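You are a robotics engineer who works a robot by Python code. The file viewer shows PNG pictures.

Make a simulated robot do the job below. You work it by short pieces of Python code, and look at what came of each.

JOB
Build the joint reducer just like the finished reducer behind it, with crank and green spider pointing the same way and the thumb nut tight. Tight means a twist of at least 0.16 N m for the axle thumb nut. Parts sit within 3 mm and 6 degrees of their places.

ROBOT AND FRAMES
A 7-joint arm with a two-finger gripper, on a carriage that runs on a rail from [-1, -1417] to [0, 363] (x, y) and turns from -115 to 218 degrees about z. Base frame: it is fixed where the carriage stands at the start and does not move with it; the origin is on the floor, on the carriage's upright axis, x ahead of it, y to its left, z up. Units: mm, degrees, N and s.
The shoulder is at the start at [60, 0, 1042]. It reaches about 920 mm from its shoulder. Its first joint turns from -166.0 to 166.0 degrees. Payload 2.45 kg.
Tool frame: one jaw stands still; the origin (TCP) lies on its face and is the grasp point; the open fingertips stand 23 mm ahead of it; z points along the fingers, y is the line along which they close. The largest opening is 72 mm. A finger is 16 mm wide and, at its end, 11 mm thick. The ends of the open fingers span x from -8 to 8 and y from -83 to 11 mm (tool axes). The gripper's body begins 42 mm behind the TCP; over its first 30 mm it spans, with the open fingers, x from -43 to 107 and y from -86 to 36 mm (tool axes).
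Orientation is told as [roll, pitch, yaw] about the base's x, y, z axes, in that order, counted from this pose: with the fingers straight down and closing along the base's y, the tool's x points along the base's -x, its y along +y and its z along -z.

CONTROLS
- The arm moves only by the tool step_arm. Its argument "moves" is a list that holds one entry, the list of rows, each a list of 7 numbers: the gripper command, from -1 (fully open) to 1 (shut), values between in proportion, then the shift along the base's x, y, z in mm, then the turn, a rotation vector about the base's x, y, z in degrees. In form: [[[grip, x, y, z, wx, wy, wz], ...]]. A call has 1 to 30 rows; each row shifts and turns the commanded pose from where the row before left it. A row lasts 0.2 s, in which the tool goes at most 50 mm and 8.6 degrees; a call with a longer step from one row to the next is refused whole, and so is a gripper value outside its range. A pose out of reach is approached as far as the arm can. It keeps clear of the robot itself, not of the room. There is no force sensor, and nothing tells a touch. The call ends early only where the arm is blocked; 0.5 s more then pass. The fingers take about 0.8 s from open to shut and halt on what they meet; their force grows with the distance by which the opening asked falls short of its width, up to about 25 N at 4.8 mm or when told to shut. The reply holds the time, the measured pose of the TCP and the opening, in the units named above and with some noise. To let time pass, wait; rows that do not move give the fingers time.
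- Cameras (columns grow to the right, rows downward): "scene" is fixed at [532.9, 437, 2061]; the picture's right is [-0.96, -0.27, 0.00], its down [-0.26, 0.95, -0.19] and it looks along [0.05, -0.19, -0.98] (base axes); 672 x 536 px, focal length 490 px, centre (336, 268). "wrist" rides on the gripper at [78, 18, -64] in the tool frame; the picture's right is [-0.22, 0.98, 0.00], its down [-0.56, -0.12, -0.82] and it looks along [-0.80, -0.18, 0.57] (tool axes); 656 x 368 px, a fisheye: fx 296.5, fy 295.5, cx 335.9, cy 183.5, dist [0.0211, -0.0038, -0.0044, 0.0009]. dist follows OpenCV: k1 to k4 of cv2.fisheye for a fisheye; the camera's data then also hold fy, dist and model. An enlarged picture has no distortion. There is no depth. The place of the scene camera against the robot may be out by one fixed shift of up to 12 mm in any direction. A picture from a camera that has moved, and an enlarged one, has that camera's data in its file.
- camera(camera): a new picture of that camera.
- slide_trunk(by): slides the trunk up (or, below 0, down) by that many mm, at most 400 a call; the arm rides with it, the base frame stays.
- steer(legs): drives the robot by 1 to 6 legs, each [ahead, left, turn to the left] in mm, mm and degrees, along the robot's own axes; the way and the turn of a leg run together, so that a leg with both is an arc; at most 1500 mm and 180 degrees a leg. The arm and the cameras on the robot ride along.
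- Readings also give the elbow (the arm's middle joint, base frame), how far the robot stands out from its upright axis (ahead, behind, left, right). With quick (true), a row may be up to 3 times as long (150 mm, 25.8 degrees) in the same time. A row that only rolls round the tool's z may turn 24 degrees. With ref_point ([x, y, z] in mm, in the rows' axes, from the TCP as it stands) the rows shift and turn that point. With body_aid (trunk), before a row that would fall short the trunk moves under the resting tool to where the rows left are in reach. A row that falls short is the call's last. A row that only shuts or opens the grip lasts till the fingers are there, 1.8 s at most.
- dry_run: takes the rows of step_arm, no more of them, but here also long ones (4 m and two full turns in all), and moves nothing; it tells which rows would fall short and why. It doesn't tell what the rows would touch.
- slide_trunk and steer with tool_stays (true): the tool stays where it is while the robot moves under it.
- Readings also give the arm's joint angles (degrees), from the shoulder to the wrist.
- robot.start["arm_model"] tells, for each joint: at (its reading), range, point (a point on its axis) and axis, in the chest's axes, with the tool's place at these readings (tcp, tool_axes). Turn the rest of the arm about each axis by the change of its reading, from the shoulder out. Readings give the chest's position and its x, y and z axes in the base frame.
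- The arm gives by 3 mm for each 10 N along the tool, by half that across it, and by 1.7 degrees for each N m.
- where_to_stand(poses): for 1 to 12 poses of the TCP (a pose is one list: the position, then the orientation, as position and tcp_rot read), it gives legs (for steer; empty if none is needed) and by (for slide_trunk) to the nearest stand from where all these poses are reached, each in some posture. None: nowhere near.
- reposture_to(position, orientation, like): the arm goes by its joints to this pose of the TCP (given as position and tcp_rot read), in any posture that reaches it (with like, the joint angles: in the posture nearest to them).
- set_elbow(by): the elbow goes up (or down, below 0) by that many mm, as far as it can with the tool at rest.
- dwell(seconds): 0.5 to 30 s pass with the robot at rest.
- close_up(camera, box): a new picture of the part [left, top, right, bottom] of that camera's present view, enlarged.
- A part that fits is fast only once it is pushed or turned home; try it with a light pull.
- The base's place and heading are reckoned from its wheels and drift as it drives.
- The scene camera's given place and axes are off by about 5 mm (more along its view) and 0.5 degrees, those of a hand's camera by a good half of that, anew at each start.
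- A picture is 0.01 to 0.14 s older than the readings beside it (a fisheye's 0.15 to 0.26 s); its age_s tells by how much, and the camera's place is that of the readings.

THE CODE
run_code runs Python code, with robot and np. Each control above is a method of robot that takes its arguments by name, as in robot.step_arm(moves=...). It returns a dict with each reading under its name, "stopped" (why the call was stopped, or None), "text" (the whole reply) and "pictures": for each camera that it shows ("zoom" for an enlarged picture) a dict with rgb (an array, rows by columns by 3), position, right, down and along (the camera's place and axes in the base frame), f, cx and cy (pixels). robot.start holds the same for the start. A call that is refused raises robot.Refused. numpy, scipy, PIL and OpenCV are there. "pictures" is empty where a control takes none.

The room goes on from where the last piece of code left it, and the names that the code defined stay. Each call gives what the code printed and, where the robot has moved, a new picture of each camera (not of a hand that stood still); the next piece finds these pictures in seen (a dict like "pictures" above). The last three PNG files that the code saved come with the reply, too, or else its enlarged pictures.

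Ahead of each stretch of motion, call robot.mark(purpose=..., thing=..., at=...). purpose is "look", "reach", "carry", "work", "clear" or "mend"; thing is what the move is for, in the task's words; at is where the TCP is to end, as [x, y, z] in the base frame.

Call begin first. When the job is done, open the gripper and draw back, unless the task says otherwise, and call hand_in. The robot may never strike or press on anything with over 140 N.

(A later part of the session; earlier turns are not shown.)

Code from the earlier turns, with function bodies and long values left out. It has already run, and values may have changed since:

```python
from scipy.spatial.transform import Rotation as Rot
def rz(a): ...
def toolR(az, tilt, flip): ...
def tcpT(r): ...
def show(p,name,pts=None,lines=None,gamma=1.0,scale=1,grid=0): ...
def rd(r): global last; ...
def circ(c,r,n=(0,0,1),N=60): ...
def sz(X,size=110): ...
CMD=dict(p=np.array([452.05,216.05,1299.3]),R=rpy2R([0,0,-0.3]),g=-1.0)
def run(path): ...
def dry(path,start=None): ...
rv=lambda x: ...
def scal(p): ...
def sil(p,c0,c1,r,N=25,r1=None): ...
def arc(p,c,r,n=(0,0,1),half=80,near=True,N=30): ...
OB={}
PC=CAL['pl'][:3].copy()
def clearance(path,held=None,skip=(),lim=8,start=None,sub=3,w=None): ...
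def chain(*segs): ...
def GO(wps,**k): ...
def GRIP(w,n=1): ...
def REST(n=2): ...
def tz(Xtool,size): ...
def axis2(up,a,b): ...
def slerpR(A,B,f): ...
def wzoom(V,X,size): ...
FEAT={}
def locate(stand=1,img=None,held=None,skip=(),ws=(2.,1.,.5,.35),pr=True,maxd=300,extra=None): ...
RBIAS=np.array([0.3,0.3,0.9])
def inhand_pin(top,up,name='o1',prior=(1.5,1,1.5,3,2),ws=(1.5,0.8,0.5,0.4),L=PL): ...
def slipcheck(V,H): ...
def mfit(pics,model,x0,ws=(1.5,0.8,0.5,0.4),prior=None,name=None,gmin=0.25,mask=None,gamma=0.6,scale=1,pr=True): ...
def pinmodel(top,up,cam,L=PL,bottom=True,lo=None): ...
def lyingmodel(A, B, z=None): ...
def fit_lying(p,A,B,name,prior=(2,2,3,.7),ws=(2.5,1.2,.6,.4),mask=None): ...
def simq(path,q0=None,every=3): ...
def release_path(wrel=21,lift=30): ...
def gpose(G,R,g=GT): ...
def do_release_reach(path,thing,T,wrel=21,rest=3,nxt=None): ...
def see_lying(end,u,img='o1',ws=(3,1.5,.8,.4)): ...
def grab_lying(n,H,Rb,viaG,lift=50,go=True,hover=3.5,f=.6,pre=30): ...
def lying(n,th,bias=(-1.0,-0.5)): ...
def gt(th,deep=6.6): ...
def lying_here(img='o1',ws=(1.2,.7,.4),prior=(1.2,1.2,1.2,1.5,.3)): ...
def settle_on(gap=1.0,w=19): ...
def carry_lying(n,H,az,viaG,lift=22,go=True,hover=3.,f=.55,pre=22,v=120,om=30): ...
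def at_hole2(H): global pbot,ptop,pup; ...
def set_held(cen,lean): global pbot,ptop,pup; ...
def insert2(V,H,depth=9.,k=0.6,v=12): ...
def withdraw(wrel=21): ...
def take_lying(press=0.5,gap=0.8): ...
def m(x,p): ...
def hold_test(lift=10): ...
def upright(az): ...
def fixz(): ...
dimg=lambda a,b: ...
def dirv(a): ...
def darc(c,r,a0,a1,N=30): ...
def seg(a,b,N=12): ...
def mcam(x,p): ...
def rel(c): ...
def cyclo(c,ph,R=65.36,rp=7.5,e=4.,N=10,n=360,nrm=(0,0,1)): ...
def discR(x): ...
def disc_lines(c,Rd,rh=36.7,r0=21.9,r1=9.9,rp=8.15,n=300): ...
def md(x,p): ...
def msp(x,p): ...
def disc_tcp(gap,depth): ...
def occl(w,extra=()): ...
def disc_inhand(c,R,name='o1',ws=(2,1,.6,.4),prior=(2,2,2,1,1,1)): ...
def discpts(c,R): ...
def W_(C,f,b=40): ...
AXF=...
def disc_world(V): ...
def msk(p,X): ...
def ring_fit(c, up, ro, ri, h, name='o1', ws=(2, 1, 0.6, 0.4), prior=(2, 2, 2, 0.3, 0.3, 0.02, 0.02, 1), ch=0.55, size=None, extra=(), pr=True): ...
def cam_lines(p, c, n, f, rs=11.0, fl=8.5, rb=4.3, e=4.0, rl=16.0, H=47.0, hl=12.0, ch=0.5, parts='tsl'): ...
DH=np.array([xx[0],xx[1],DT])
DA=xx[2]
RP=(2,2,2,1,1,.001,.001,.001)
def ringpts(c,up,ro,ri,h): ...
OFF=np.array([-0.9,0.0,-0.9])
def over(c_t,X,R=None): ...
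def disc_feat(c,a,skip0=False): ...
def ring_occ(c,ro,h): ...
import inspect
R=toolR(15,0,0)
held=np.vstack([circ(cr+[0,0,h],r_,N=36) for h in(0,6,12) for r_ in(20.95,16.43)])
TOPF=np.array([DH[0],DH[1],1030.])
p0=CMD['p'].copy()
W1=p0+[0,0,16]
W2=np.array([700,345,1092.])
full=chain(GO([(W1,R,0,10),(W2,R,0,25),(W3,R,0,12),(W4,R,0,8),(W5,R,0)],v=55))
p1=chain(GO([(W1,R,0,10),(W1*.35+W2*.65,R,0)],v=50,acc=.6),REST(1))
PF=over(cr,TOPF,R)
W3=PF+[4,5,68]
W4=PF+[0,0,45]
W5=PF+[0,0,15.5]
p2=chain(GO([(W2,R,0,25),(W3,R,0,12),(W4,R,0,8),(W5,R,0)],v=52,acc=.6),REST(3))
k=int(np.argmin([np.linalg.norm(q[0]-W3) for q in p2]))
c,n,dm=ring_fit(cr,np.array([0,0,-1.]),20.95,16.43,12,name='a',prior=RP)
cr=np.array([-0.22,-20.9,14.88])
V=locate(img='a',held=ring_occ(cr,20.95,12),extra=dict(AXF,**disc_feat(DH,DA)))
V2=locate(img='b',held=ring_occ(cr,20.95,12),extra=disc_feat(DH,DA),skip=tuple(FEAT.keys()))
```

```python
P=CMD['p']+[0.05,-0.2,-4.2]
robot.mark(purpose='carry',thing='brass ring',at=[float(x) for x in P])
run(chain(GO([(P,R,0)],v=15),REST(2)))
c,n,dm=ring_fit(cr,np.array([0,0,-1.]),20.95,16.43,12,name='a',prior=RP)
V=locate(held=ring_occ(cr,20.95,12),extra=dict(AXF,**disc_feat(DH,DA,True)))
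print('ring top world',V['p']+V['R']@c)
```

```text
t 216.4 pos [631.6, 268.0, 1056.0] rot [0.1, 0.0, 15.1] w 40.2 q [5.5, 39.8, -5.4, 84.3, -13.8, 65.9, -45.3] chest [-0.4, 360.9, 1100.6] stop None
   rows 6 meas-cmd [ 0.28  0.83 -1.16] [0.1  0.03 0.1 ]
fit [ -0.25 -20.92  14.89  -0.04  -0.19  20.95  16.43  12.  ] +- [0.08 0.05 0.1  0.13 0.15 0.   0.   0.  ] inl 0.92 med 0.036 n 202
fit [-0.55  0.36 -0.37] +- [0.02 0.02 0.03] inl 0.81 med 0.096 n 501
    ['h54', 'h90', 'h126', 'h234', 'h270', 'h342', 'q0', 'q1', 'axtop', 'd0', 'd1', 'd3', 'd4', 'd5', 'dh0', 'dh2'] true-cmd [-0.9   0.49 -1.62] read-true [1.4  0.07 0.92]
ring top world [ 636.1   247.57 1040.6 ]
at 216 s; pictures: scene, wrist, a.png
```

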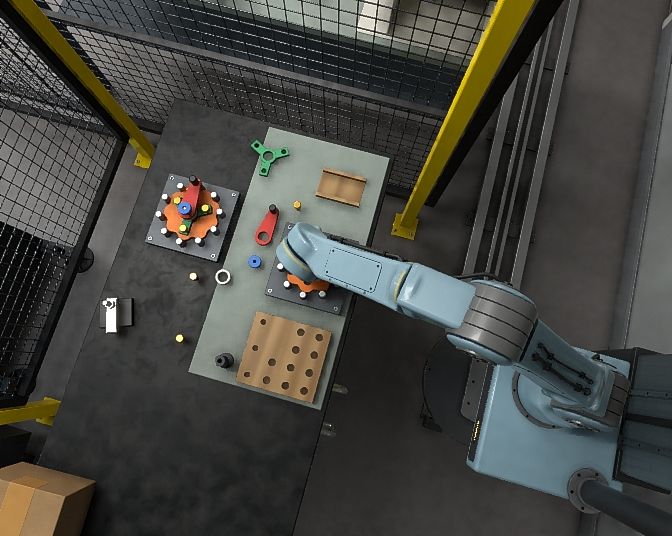

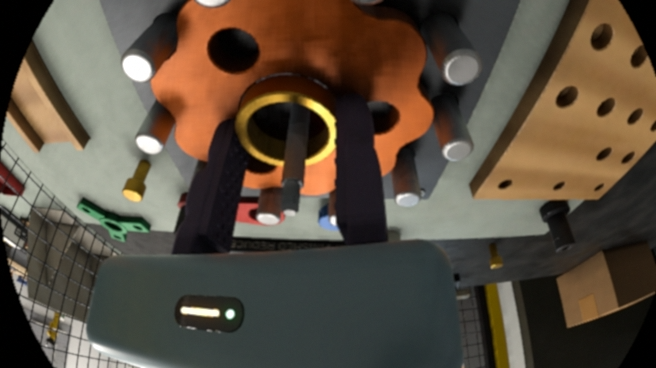

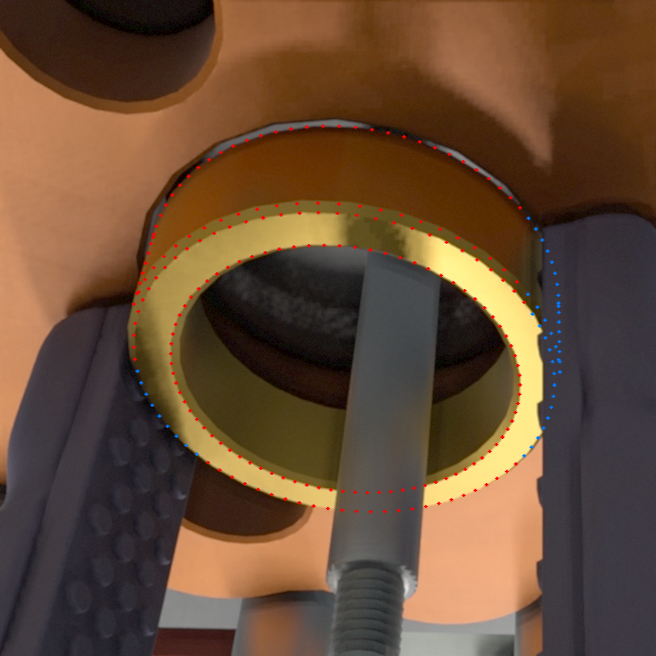

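```python
P=CMD['p']+[0,-0.1,-1.5]
run(chain(GO([(P,R,0)],v=12),REST(1)))
robot.mark(purpose='clear',thing='brass ring',at=[float(x) for x in P])
run(chain(GRIP(47),REST(3)))
c,n,dm=ring_fit(cr+[0,0,9],np.array([0,0,-1.]),20.95,16.43,12,name='a',prior=(2,2,3,3,3,.001,.001,.001))
V=locate(held=ring_occ(c,20.95,12),extra=dict(AXF,**disc_feat(DH,DA,True)))
print('ring top world',V['p']+V['R']@c,V['R']@n)
```

```text
t 217.3 pos [630.9, 268.2, 1057.7] rot [-0.1, -0.1, 15.2] w 40.2 q [5.6, 39.8, -5.4, 84.5, -13.7, 65.6, -45.4] chest [-0.5, 361.0, 1100.6] stop None
   rows 4 meas-cmd [-0.42  1.13  2.04] [-0.07 -0.12  0.2 ]
t 218.5 pos [630.6, 268.4, 1057.7] rot [-0.1, -0.1, 15.2] w 47.2 q [5.6, 39.8, -5.4, 84.5, -13.7, 65.6, -45.3] chest [-0.6, 361.0, 1100.6] stop None
   rows 4 meas-cmd [-0.72  1.33  2.04] [-0.07 -0.12  0.2 ]
fit [ -0.8  -22.23  25.06   4.59  -0.8   20.95  16.43  12.  ] +- [0.13 0.09 0.19 0.23 0.28 0.   0.   0.  ] inl 0.71 med 0.119 n 214
fit [-0.65 -0.09 -0.41] +- [0.02 0.01 0.02] inl 0.81 med 0.088 n 517
    ['h54', 'h90', 'h126', 'h234', 'h270', 'h342', 'q0', 'q1', 'axtop', 'd0', 'd1', 'd3', 'd4', 'd5', 'dh0', 'dh1', 'dh2'] true-cmd [-1.55  0.23 -0.64] read-true [0.95 0.7  1.99]
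ring top world [ 636.38  246.04 1029.98] [-0.08 -0.01  1.  ]
at 219 s; pictures: scene, wrist, a.png
```

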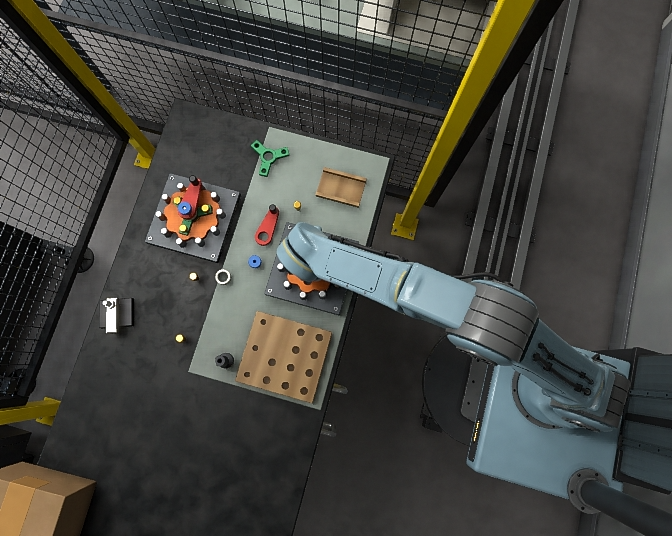

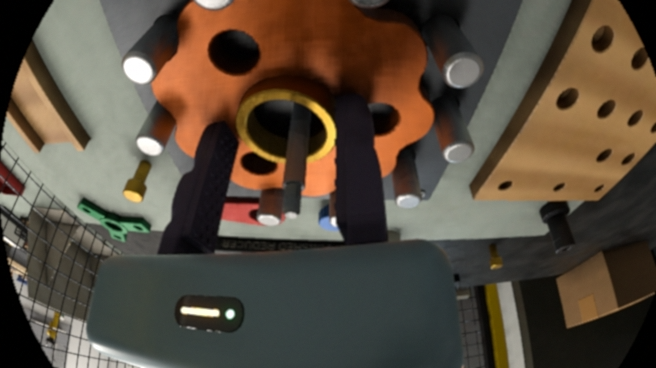

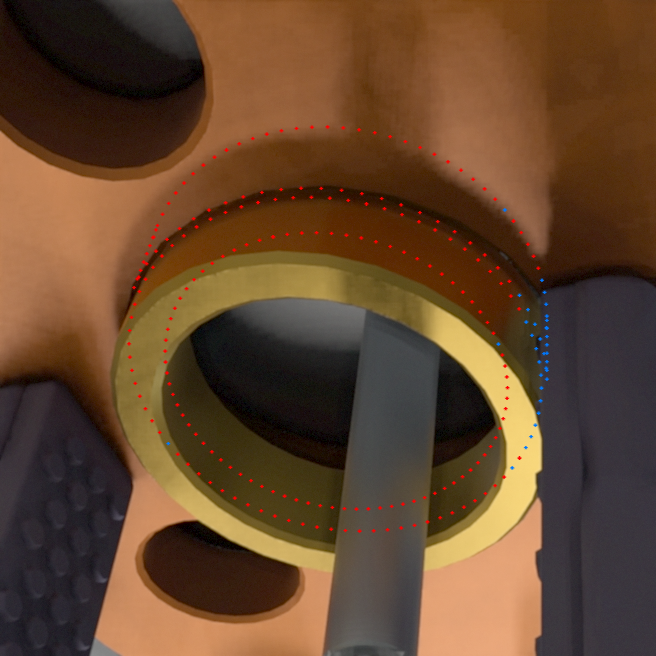

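```python
def ring_fit2(c,up,ro,ri,name='a',prior=(2,2,3,3,3),ws=(2.5,1.5,1,.6,.4),extra=(),ch=.55,hs=5,size=None):
    z=tz(c-up*2,size or ro*2.9)
    def m(x,p):
        n=axis2(up,x[3],x[4]);C=x[:3]
        return [circ(C,ro-ch,n,N=80),circ(C,ri+ch,n,N=80),arc(p,C-n*ch,ro,n,half=70,N=30)]+(sil(p,C-n*1,C-n*hs,ro,N=8) if hs>1 else [])
    x=mfit(z,m,np.r_[c,0,0],ws=ws,prior=prior,name=name,mask=occl(last['width'],extra),gamma=.6);return x[:3],axis2(up,x[3],x[4])
c,n=ring_fit2(np.array([-.2,-21.2,16.5]),np.array([0,0,-1.]),20.95,16.43)
print('ring top world',V['p']+V['R']@c,V['R']@n)
z=wzoom(V,np.array([DH[0],DH[1],1031]),60)
show(z,'b',gamma=.55,lines=[circ(DH,21.84),circ(DH,21.35)])
```

```text
fit [ -0.42 -22.01  16.77   1.2    4.51] +- [0.12 0.07 0.14 0.17 0.15] inl 0.92 med 0.045 n 182
ring top world [ 635.94  246.15 1038.27] [-0.   -0.08  1.  ]
at 219 s; pictures: a.png, b.png
```

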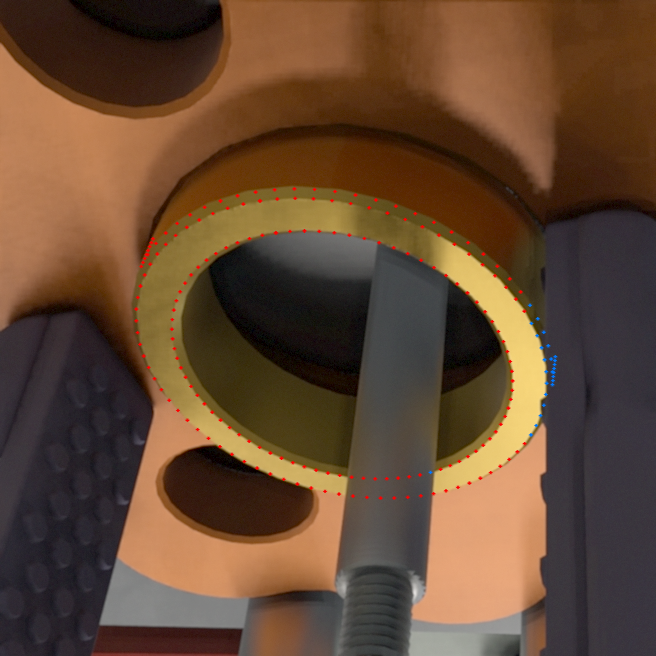

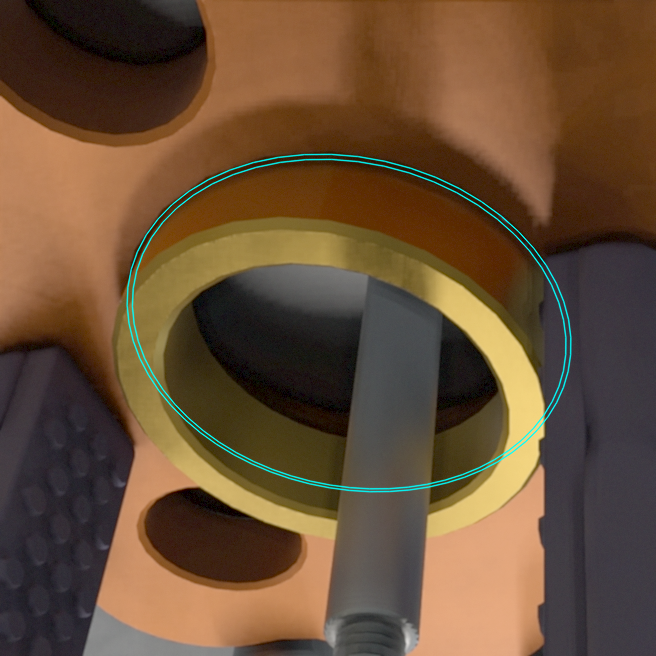

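```python
ey=R[:,1]
P1=CMD['p']+ey*2+[0,0,1.5];P2=CMD['p']+ey*2+[0,0,14]
robot.mark(purpose='clear',thing='brass ring',at=[float(x) for x in P2])
run(chain(GO([(P1,R,47,1),(P2,R,47)],v=25),REST(2)))
V=locate(held=ring_occ(c+[0,-2,13],20.95,12),extra=dict(AXF,**disc_feat(DH,DA,True)))
z=wzoom(V,np.array([DH[0],DH[1],1031]),60)
show(z,'b',gamma=.55,lines=[circ([DH[0],DH[1],1030],20.4),circ([DH[0],DH[1],1030],16.98)])
```

```text
t 220.2 pos [631.0, 270.0, 1070.5] rot [-0.1, -0.1, 15.2] w 47.2 q [5.4, 38.9, -5.5, 83.7, -14.5, 67.6, -45.7] chest [-0.4, 360.9, 1100.6] stop None
   rows 8 meas-cmd [0.2  0.99 0.84] [-0.07 -0.12  0.2 ]
fit [-0.01 -0.25 -0.58] +- [0.02 0.01 0.03] inl 0.81 med 0.099 n 511
    ['h54', 'h90', 'h126', 'h234', 'h270', 'h342', 's2', 'q0', 'q1', 'axtop', 'd0', 'd1', 'd3', 'd4', 'd5', 'dh0', 'dh1', 'dh2'] true-cmd [-0.57 -0.09 -1.53] read-true [0.66 0.72 1.43]
at 220 s; pictures: scene, wrist, b.png
```

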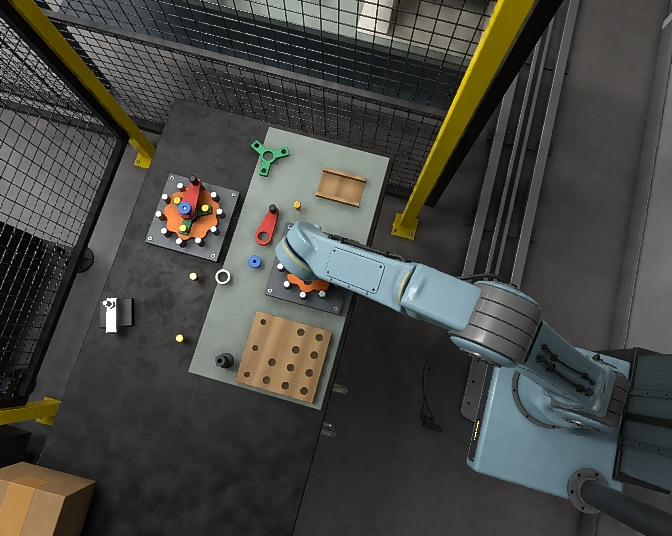

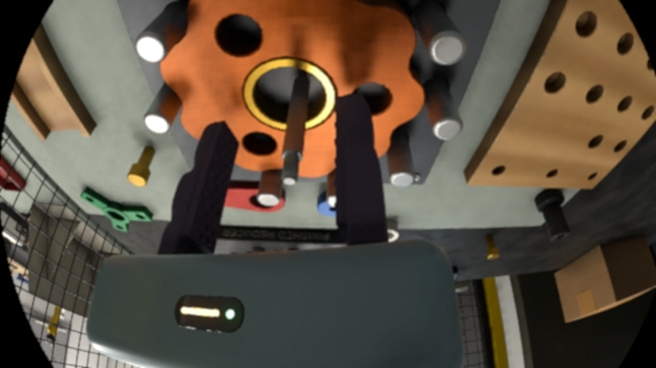

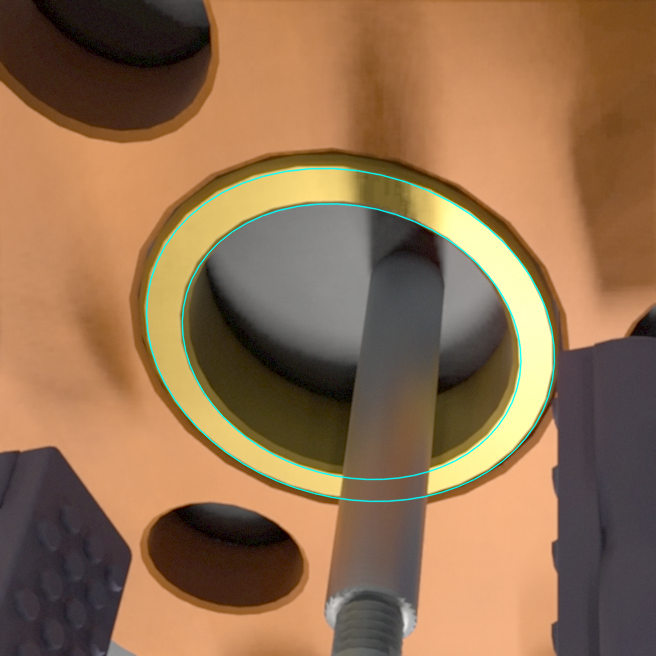

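```python
OB['ringin']=('c',DH[:2].copy(),21,1018.,1030.)
z=scal(sz(np.array([760.2,490.5,1030.]),110))
up=np.array([0,0,1.])
x=mfit(z,lambda x,p:cam_lines(p,np.array([x[0],x[1],1047.]),up,dirv(x[2]),fl=8.0,hl=12.5,parts='tl'),[760.2,490.5,25.],prior=(2,2,10),name='a',gamma=.45,gmin=.1)
CAMP=np.array([x[0],x[1],1047.]);CAMA=x[2]
Rc=toolR(25,10,0)
ct=np.array([0,-13.,3.]);upt=Rc.T@up;print(upt)
ct=np.array([0,-13.5,13.])+upt*10
PG=over(ct,CAMP,Rc);print(PG)
p0=CMD['p'].copy();R0_=CMD['R']
path=chain(GO([(p0+[4,1,12],R0_,47,8),(p0+[45,14,26],R0_,47,25),(PG+[-12,-30,50],Rc,34,25),(PG+[0,0,30],Rc,34)],v=160),REST(3))
clearance(path,lim=12);simq(path,every=4);dry(path+[(PG,Rc,0.)])
```

```text
fit [760.59 490.62  24.36] +- [0.03 0.03 0.54] inl 0.78 med 0.091 n 194
[-0.17  0.   -0.98]
[ 753.74  501.9  1050.7 ]
clear(15 rows): {'ffix-cam': (10.7, 14)}
[[  0   6  39  -6  83 -15  69 -46   0]
 [  4   0  45  -4  67 -17  78 -45   0]
 [  8  -8  50  -2  57 -17  77 -40   0]
 [ 12 -12  55  -2  49 -17  78 -38   0]
 [ 14 -12  55  -2  49 -17  78 -38   0]]
dry: every row is in reach
at 220 s; pictures: scene, wrist, a.png
```

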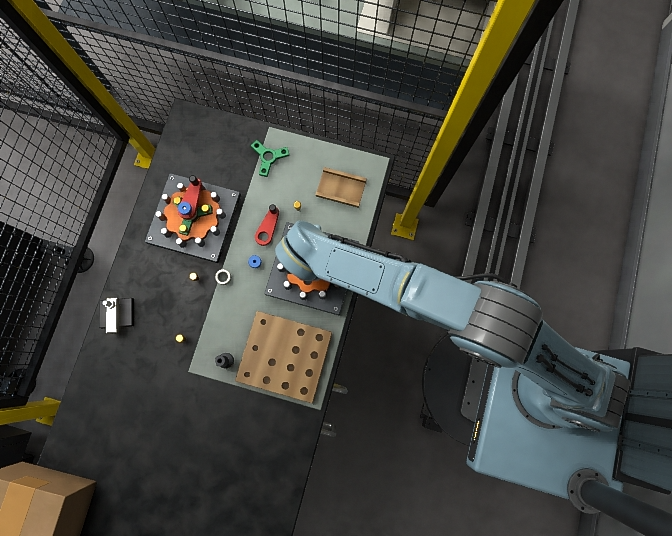

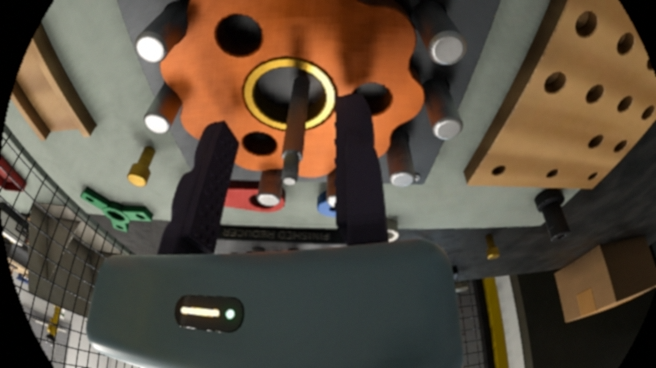

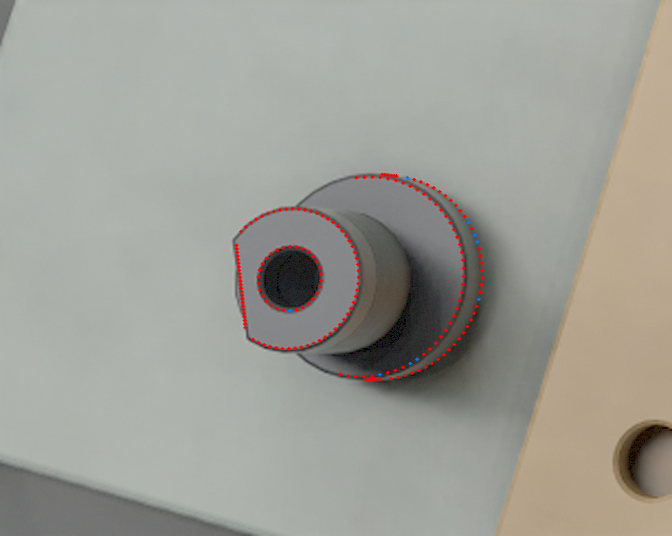

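```python
robot.mark(purpose='reach',thing='black cam',at=[float(x) for x in PG])
run(path)
def cam_fit(c,up,f,name='a',prior=(2,2,2,.3,.3,3),parts='tsl',ws=(2,1,.6,.4),size=80,extra=()):
    z=tz(c-up*20,size)
    def ax(x):
        n=axis2(up,x[3],x[4]);ff=rv(n*x[5])@f;ff=ff-n*(ff@n);return n,ff/np.linalg.norm(ff)
    x=mfit(z,lambda x,p:cam_lines(p,x[:3],*ax(x),fl=8.0,hl=12.5,parts=parts),np.r_[c,0,0,0],ws=ws,prior=prior,name=name,mask=occl(last['width'],extra),gamma=.4,gmin=.1)
    return (x[:3],)+ax(x)
c,n,f=cam_fit(Rc.T@(CAMP-CMD['p']-OFF),upt,Rc.T@dirv(CAMA))
fw=Rc@f;print(c,Rc@n,np.degrees(np.arctan2(fw[1],fw[0])),CMD['p']+OFF+Rc@c)
```

```text
t 223.3 pos [756.7, 501.1, 1081.2] rot [-0.1, -9.9, 24.9] w 34.2 q [-12.0, 55.4, -1.8, 48.1, -18.4, 79.2, -38.0] chest [-0.5, 360.9, 1100.6] stop None
   rows 15 meas-cmd [ 2.96 -0.8   0.5 ] [-0.13  0.05 -0.12]
fit [  5.03 -12.25  28.78  -0.02   0.08   1.47] +- [0.13 0.07 0.2  0.15 0.14 0.93] inl 0.78 med 0.083 n 218
[  5.03 -12.25  28.78] [ 0. -0.  1.] 25.837049976975266 [ 758.05  490.82 1050.59]
at 223 s; pictures: scene, wrist, a.png
```

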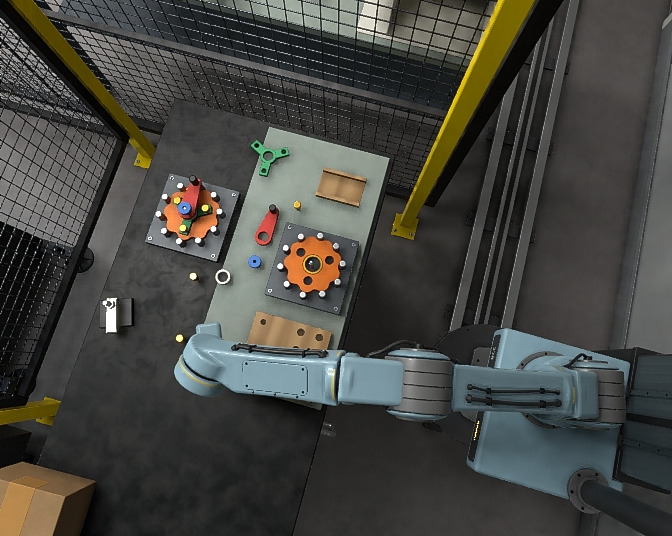

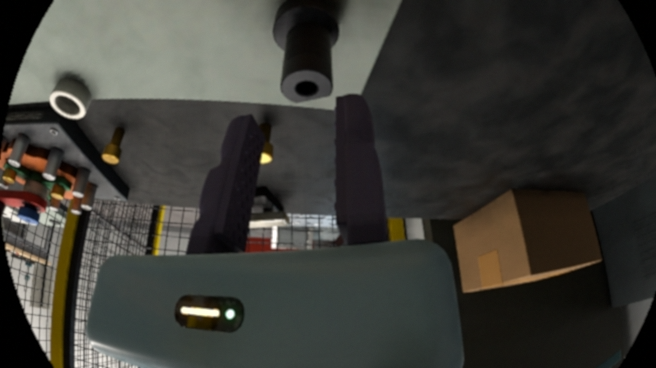

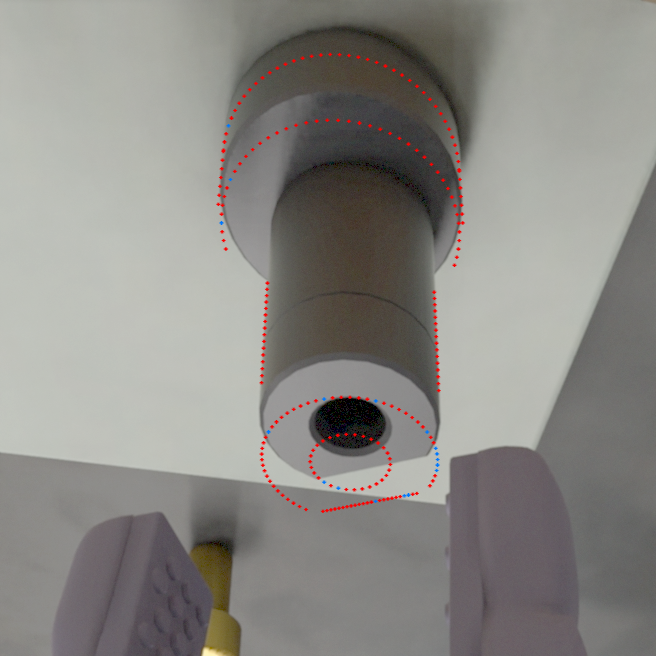

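```python
pm,Rm=tcpT(last)
c0=Rc.T@(CAMP-(pm-RBIAS));print(c0,RBIAS)
c,n,f=cam_fit(c0,upt,Rc.T@dirv(CAMA),ws=(1.5,1,.6,.4))
fw=Rc@f;print(c,Rc@n,np.degrees(np.arctan2(fw[1],fw[0])),CMD['p']+OFF+Rc@c)
```

```text
[  6.28 -11.    32.71] [0.3 0.3 0.9]
fit [  6.09 -12.22  34.12   0.12   0.16   2.27] +- [0.08 0.04 0.13 0.1  0.09 0.59] inl 0.81 med 0.045 n 231
[  6.09 -12.22  34.12] [-0. -0.  1.] 26.62995340501405 [ 757.93  490.8  1045.14]
at 223 s; pictures: a.png
```

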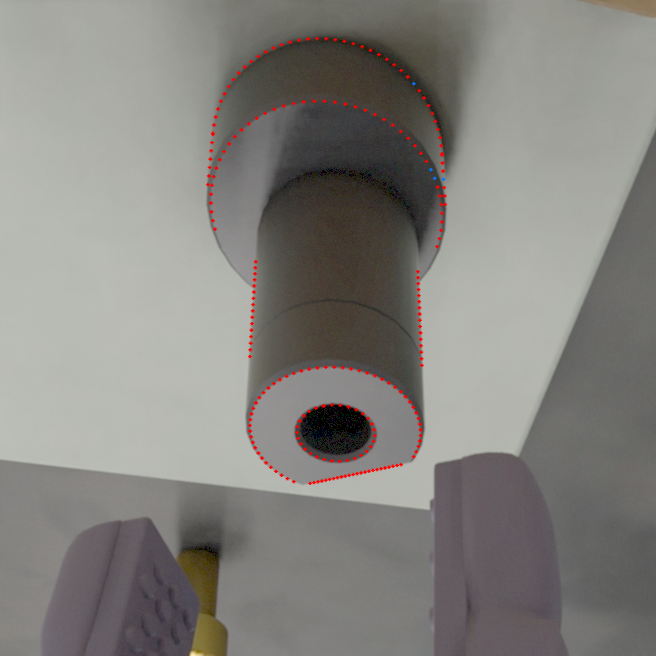

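```python
tg=np.array([0,-12.6,13.])+upt*10
PG=CMD['p']+Rc@(c-tg)+[0.6,0,0];print(PG,PG-CMD['p'])
robot.mark(purpose='reach',thing='black cam',at=[float(x) for x in PG])
run(chain(GO([(np.r_[PG[:2],PG[2]+22],Rc,34,8),(PG,Rc,34)],v=80),REST(1),GRIP(0),REST(1)))
c,n,f=cam_fit(np.array([0,-10.9,13.])+upt*10,upt,f,ws=(2,1.5,1,.6,.4),prior=(2,1,2,1,1,3))
fw=Rc@f;print(c,Rc@n,np.degrees(np.arctan2(fw[1],fw[0])),CMD['p']+OFF+Rc@c)
```

```text
[ 752.06  501.26 1048.85] [ -1.68  -0.64 -31.86]
t 225.5 pos [752.5, 501.0, 1049.3] rot [-0.1, -9.9, 24.9] w 21.2 q [-11.7, 55.7, -1.2, 53.3, -16.4, 72.4, -35.7] chest [-0.5, 360.9, 1100.6] stop None
   rows 8 meas-cmd [ 0.44 -0.26  0.45] [-0.13  0.05 -0.12]
fit [ -3.69 -11.38   2.6   -1.91   0.4   -0.2 ] +- [0.23 0.11 0.26 0.26 0.17 1.46] inl 0.71 med 0.101 n 149
[ -3.69 -11.38   2.6 ] [0.03 0.01 1.  ] 26.444180576331295 [ 759.67  492.68 1046.03]
at 226 s; pictures: scene, wrist, a.png
```

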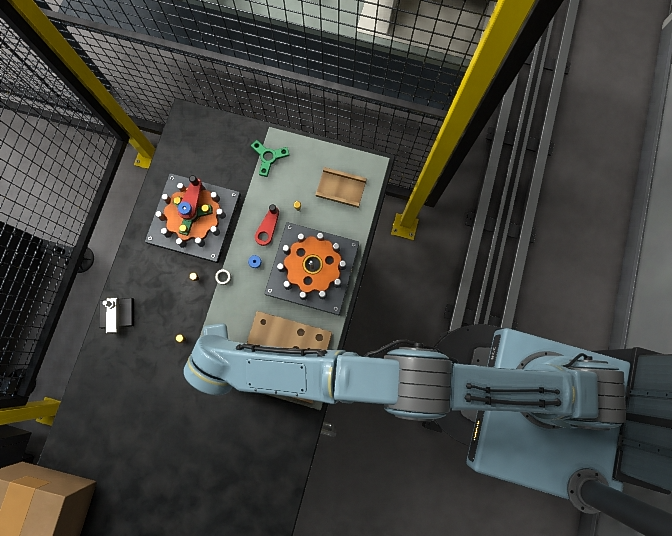

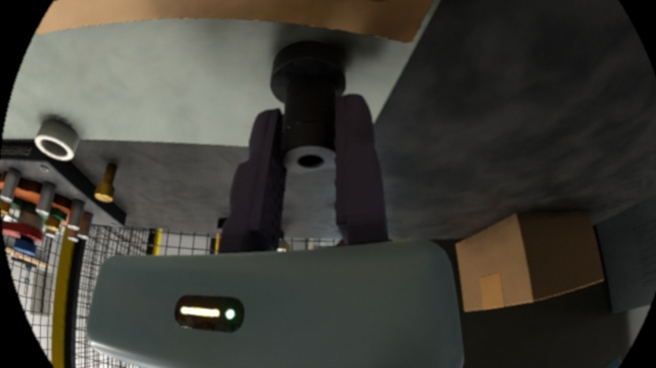

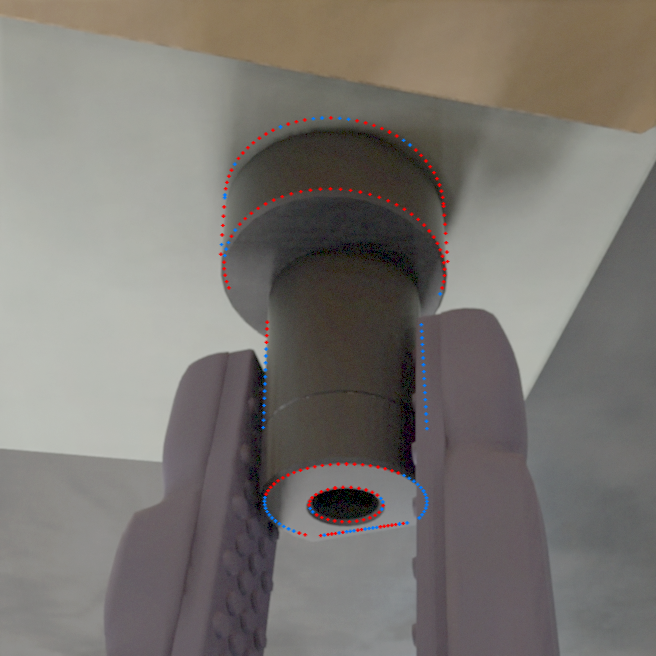

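```python
c,n,f=cam_fit(np.array([-3.9,-11.1,2.5]),upt,Rc.T@dirv(26),ws=(1.5,1,.6,.4),prior=(2,1,2,.3,.3,3))
fw=Rc@f;print(c,Rc@n,np.degrees(np.arctan2(fw[1],fw[0])),CMD['p']+OFF+Rc@c)
def camR_place(n,f,ang=89.8):
    A=np.stack([f,np.cross(n,f),n],1);B=np.stack([dirv(ang),np.cross(up,dirv(ang)),up],1);return B@A.T
Rp=camR_place(n,f)
cb=c-n*47
held=np.vstack([circ(c-n*h,11,n,N=24) for h in(0,10,20,30)]+[circ(c-n*h-f*4,r_,n,N=36) for h in(34.5,41,47) for r_ in(16,8)])
CF=np.array([PC[0],PC[1],1065.])
PF=over(c,CF,Rp);print(PF,np.degrees(Rot.from_matrix(Rp@Rc.T).as_rotvec()))
p0=CMD['p'].copy()
OB.pop('cam',None);OB.pop('camb',None)
path=chain(GO([(p0+[0,0,28],Rc,0,15),(np.array([690,380,1128.]),slerpR(Rc,Rp,.55),0,40),(PF+[3,6,72],Rp,0,10),(PF+[0,0,63],Rp,0)],v=110,om=30,acc=.6),REST(3))
clearance(path,held=held,w=22,lim=12);simq(path,every=3);simq([(PF,Rp,1)])
```

```text
fit [ -3.89 -11.5    2.32   0.28  -0.19   1.19] +- [0.09 0.06 0.09 0.12 0.12 0.94] inl 0.85 med 0.055 n 177
[ -3.89 -11.5    2.32] [-0.01  0.    1.  ] 27.195474911622714 [ 759.86  492.63 1046.34]
[ 625.31  248.11 1067.56] [-0.13  0.33 62.6 ]
clear(21 rows): {'held-mat': (1.3, 0), 'held-axle': (5.9, 17), 'held-table': (6.9, 0)}
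[[   0  -11   56   -1   53  -16   73  -36    0]
 [   3   -8   51    1   56  -18   75  -45    0]
 [   6   -1   45    6   64  -18   75  -64    0]
 [   9    7   41   11   70  -20   77  -84    0]
 [  12   16   38   14   74  -21   79 -102    0]
 [  15   23   37   17   76  -24   82 -119    0]
 [  18   24   37   17   78  -23   81 -121    0]
 [  20   24   37   17   78  -23   81 -121    0]]
[[   0   26   41   19   83  -23   70 -116    0]]
at 226 s; pictures: a.png
```

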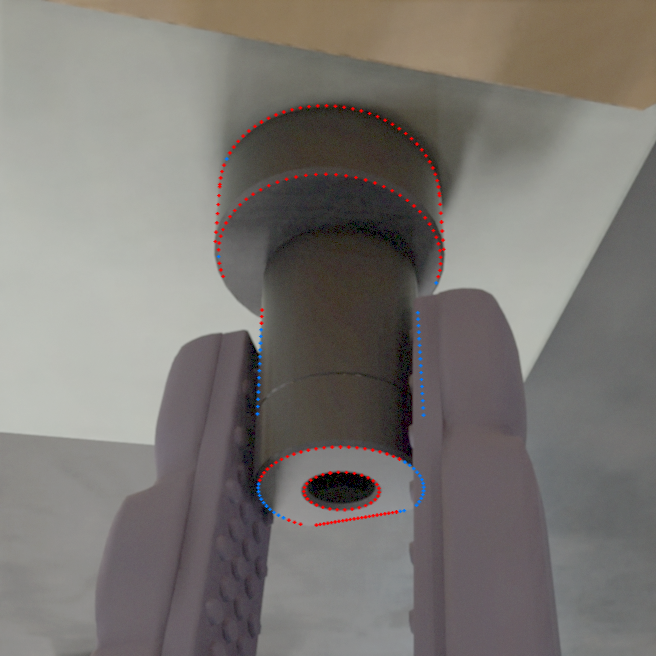

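```python
robot.mark(purpose='carry',thing='black cam',at=[float(x) for x in PF])
run(path)
cc,nc,fc=c.copy(),n.copy(),f.copy()
c,n,f=cam_fit(cc,nc,fc,ws=(1.5,1,.6,.4),prior=(1,1,1,1,1,3))
def caps(c,n,f): return [('l',c-n*10,c-n*36,11.5),('l',c-n*40-f*4,c-n*41-f*4,17.5)]
V=locate(img='b',held=caps(c,n,f),extra=dict(AXF,**disc_feat(DH,DA)))
fw=V['R']@f;print('top',V['p']+V['R']@c,'bottom',V['p']+V['R']@(c-n*47),'axis',V['R']@n,np.degrees(np.arctan2(fw[1],fw[0])))
```

```text
t 229.8 pos [624.1, 248.0, 1128.7] rot [0.0, -9.7, 87.5] w 21.2 q [23.0, 36.6, 15.4, 78.1, -22.3, 80.1, -121.1] chest [-0.4, 360.9, 1099.6] stop None
   rows 21 meas-cmd [-1.21 -0.11 -1.86] [-0.03 -0.19 -0.1 ]
fit [ -4.15 -11.59   2.65  -0.21  -0.02  -0.36] +- [0.1  0.07 0.1  0.14 0.14 1.01] inl 0.81 med 0.062 n 175
fit [-0.1  -2.16 -0.8 ] +- [0.02 0.04 0.05] inl 0.78 med 0.102 n 316
    ['h18', 'h126', 'h162', 'h342', 's1', 's2', 'd1', 'd2', 'd5', 'dh1', 'dc'] true-cmd [-1.23 -2.44 -2.5 ] read-true [0.17 2.18 0.91]
top [ 635.86  249.68 1126.15] bottom [ 636.    249.47 1079.15] axis [-0.  0.  1.] 89.26341056769596
at 230 s; pictures: scene, wrist, a.png, b.png
```

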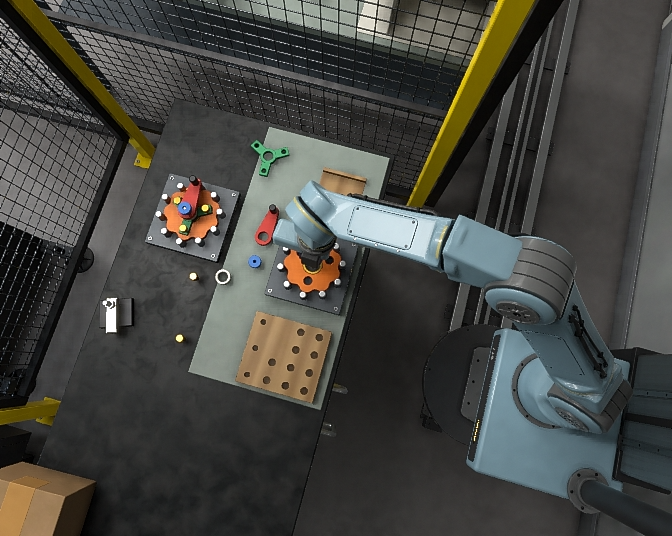

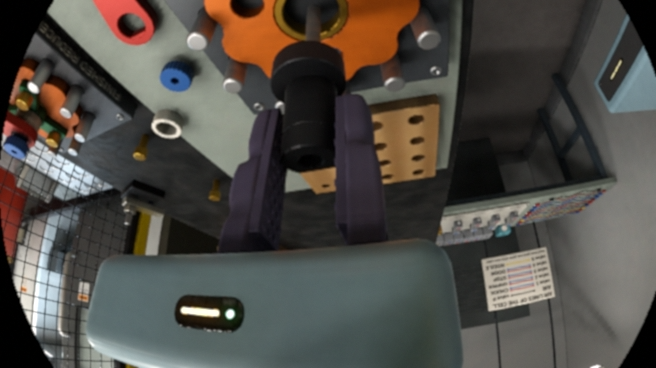

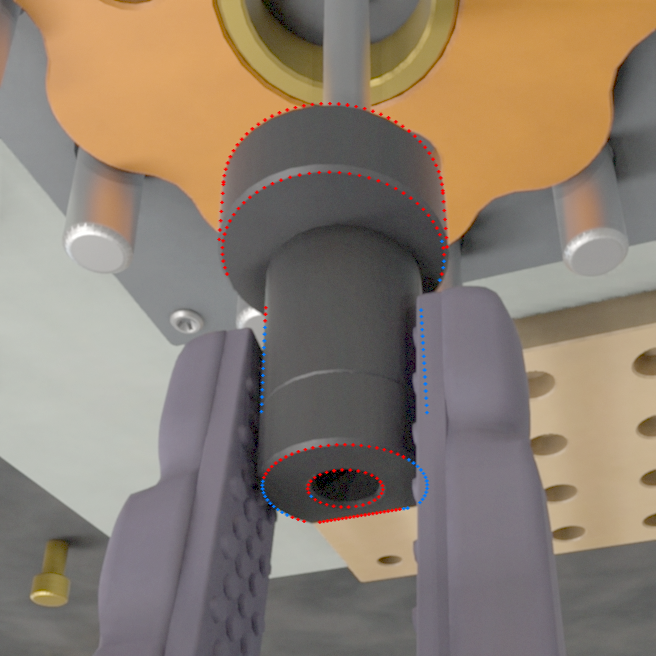

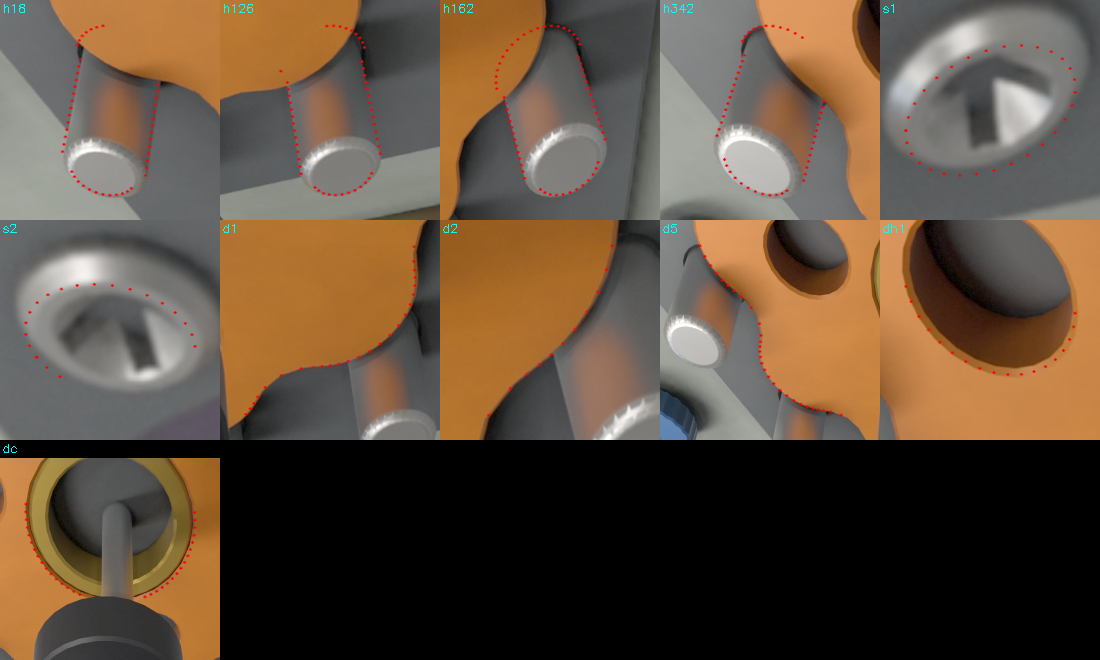

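```python
src=inspect.getsource(locate).replace('def locate(','def locate6(')
src=src.replace("x=np.zeros(3)\n","x=np.zeros(6)\n    def tr(l,x): return (l-p-x[:3])@rv(x[3:])+p\n")
src=src.replace("[l-x for l in q['L']]","[tr(l,x) for l in q['L']]").replace("prior=(1.2,1.2,1.2)","prior=(1.5,1.5,1.5,.2,.2,.2)").replace("np.vstack(q['L'])-x)","tr(np.vstack(q['L']),x))")
src=src.replace("V['p']=p+x;V['R']=R;","R=rv(x[3:])@R;V['p']=p+x[:3];V['R']=R;")
exec(src)
print({k:(v[0],v[1]) for k,v in AXF.items()})
AX2={'axlow':(np.array([PC[0],PC[1],1035.]),40,(lambda p:sil(p,[PC[0],PC[1],1020],[PC[0],PC[1],1060],4.,N=30)),('axle','disc','ringin'))}
V=locate6(img='b',held=caps(c,n,f),extra=dict(AX2,**disc_feat(DH,DA)),skip=('s0','s1','s2','s3'))
fw=V['R']@f;print('top',V['p']+V['R']@c,'bottom',V['p']+V['R']@(c-n*47),'axis',V['R']@n,np.degrees(np.arctan2(fw[1],fw[0])))
z=scal(sz(np.array([PC[0],PC[1],1080.]),130))
Cw=V['p']+V['R']@c
show(z,'a',gamma=.5,lines=cam_lines(z,Cw,V['R']@n,fw,fl=8,hl=12.5,parts='l')+[circ(DH,21.84)])
```

```text
{'axtop': (array([ 636.07,  251.85, 1070.  ]), 30)}
fit [-0.26 -1.88 -0.95 -0.1  -0.09  0.02] +- [0.11 0.15 0.07 0.08 0.05 0.04] inl 0.87 med 0.076 n 336
    ['h18', 'h126', 'h162', 'h342', 'axlow', 'd1', 'd2', 'd5', 'dh1', 'dc'] true-cmd [-1.39 -2.17 -2.64] read-true [0.32 1.9  1.05]
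top [ 635.71  249.96 1126.02] bottom [ 635.92  249.66 1079.02] axis [-0.    0.01  1.  ] 89.28101903148593
at 230 s; pictures: b.png, a.png
```

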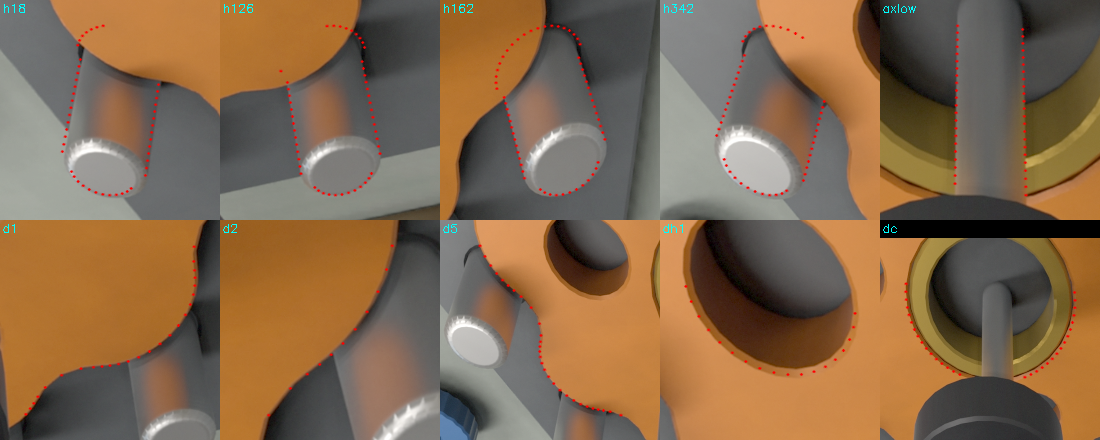

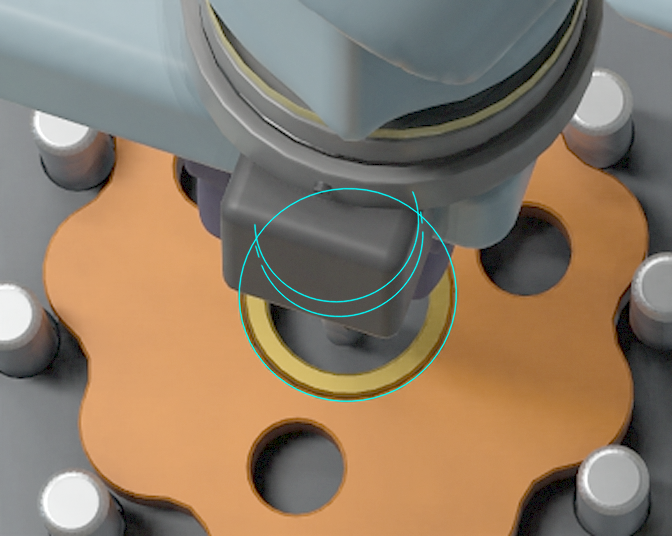

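```python
Rp2=rz(0.5)@CMD['R']
P=CMD['p']+(CMD['R']-Rp2)@(c-n*47)+[0.1,1.9,0]
path=chain(GO([(P+[0,0,-1],Rp2,0,1),(P+[0,0,-18],Rp2,0)],v=25),REST(2))
run(path)
c,n,f=cam_fit(c,n,f,ws=(1.5,1,.6,.4),prior=(1,1,1,1,1,3))
V=locate6(img='b',held=caps(c,n,f),extra=dict(AX2,**disc_feat(DH,DA)),skip=('s0','s1','s2','s3'))
fw=V['R']@f;print('top',V['p']+V['R']@c,'bottom',V['p']+V['R']@(c-n*47),'axis',V['R']@n,np.degrees(np.arctan2(fw[1],fw[0])))
```

```text
t 231.7 pos [625.6, 250.5, 1111.3] rot [0.1, -9.7, 87.9] w 21.2 q [23.0, 37.6, 15.6, 79.5, -21.6, 77.3, -120.5] chest [-0.6, 361.0, 1099.6] stop None
   rows 9 meas-cmd [ 0.16  0.59 -1.26] [-0.02 -0.09 -0.19]
fit [ -4.16 -11.59   2.66   0.04  -0.03  -0.17] +- [0.11 0.07 0.1  0.15 0.16 1.08] inl 0.86 med 0.067 n 171
fit [ 0.76 -1.66 -0.67 -0.01 -0.08  0.36] +- [0.11 0.13 0.06 0.08 0.06 0.04] inl 0.85 med 0.073 n 315
    ['h18', 'h126', 'h162', 'h342', 'axlow', 'd0', 'd1', 'd2', 'd5', 'dh1', 'dc'] true-cmd [-0.1  -1.66 -1.73] read-true [-0.43  1.96  1.41]
top [ 637.06  252.44 1108.91] bottom [ 637.2   252.28 1061.91] axis [-0.  0.  1.] 89.911023457162
at 232 s; pictures: scene, wrist, a.png, b.png
```

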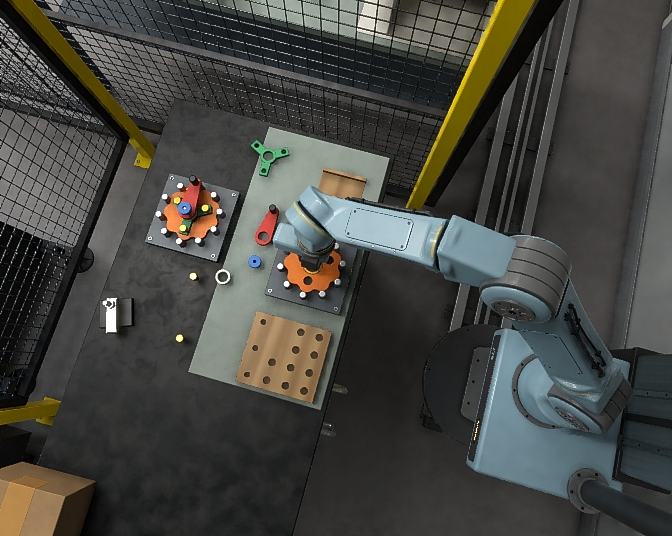

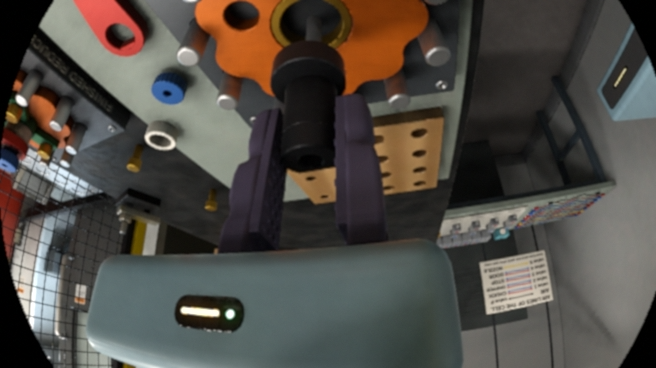

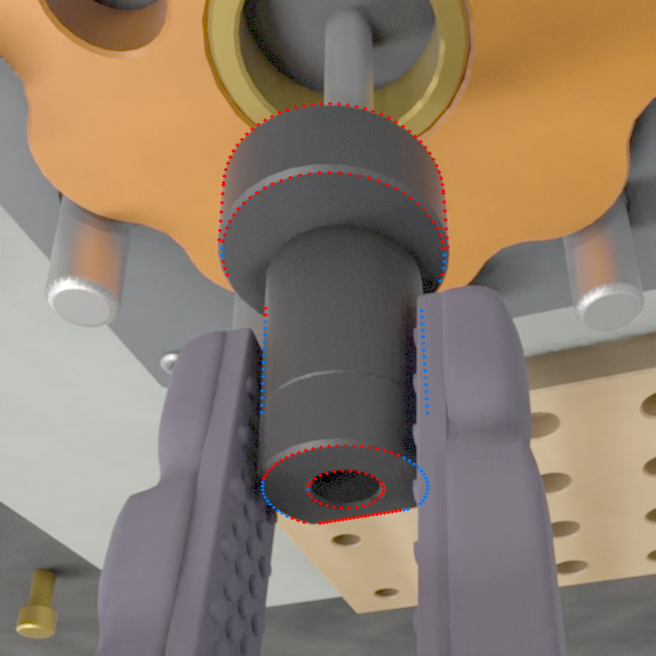

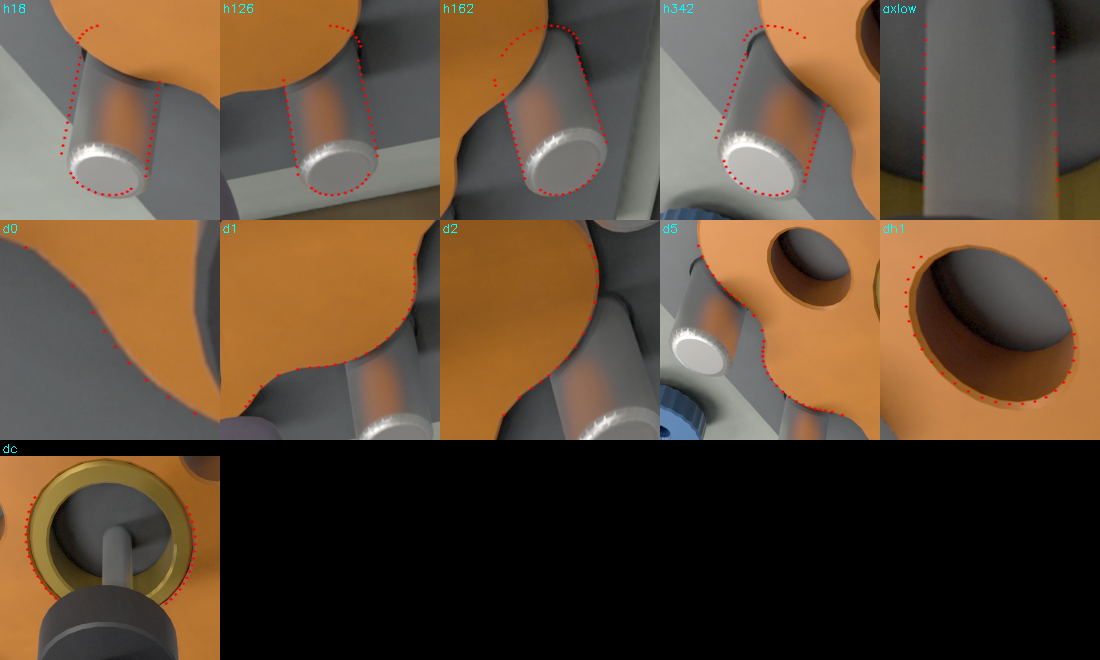

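```python
src=inspect.getsource(locate).replace('def locate(','def locate6(').replace('extra=None)','extra=None,d0=(0,0,0),rp=.12)')
src=src.replace("p=0.5*(p-RBIAS)+0.5*(CMD['p']+OFF);","p=0.5*(p-RBIAS)+0.5*(CMD['p']+OFF)+d0;")
src=src.replace("x=np.zeros(3)\n","x=np.zeros(6)\n    def tr(l,x): return (l-p-x[:3])@rv(x[3:])+p\n")
src=src.replace("[l-x for l in q['L']]","[tr(l,x) for l in q['L']]").replace("prior=(1.2,1.2,1.2)","prior=(1.5,1.5,1.5,rp,rp,rp)").replace("np.vstack(q['L'])-x)","tr(np.vstack(q['L']),x))")
src=src.replace("V['p']=p+x;V['R']=R;","R=rv(x[3:])@R;V['p']=p+x[:3];V['R']=R;")
exec(src)
RNG={'rin':(np.array([DH[0],DH[1],1030.]),50,(lambda p:[circ([DH[0],DH[1],1030.],20.4),circ([DH[0],DH[1],1030.],16.98)]),('disc','ringin'))}
for d0 in[(0,-1.8,-.7),(-.8,-1.8,-.7)]:
    V=locate6(img='b',held=caps(c,n,f),extra=dict(AX2,**disc_feat(DH,DA,True),**RNG),skip=('s0','s1','s2','s3'),d0=d0,ws=(1.5,1,.6,.4))
    fw=V['R']@f;print('top',V['p']+V['R']@c,'bottom',V['p']+V['R']@(c-n*47),'axis',V['R']@n,np.degrees(np.arctan2(fw[1],fw[0])))
```

```text
fit [ 0.47 -0.37  0.39 -0.01 -0.17  0.04] +- [0.08 0.1  0.05 0.06 0.05 0.03] inl 0.80 med 0.094 n 391
    ['h18', 'h126', 'h162', 'h342', 'axlow', 'd0', 'd1', 'd2', 'd5', 'dh1', 'rin'] true-cmd [-0.4  -2.17 -1.37] read-true [-0.14  2.48  1.06]
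top [ 636.79  251.86 1109.28] bottom [ 637.    251.7  1062.28] axis [-0.  0.  1.] 89.58641627596691
fit [ 1.25 -0.31  0.34 -0.01 -0.2   0.04] +- [0.08 0.09 0.05 0.06 0.05 0.03] inl 0.83 med 0.090 n 381
    ['h18', 'h126', 'h162', 'h342', 'axlow', 'd0', 'd1', 'd2', 'd5', 'dh1', 'rin'] true-cmd [-0.42 -2.1  -1.42] read-true [-0.12  2.41  1.1 ]
top [ 636.77  251.93 1109.24] bottom [ 637.    251.76 1062.24] axis [-0.  0.  1.] 89.58917361372164
at 232 s; pictures: b.png
```

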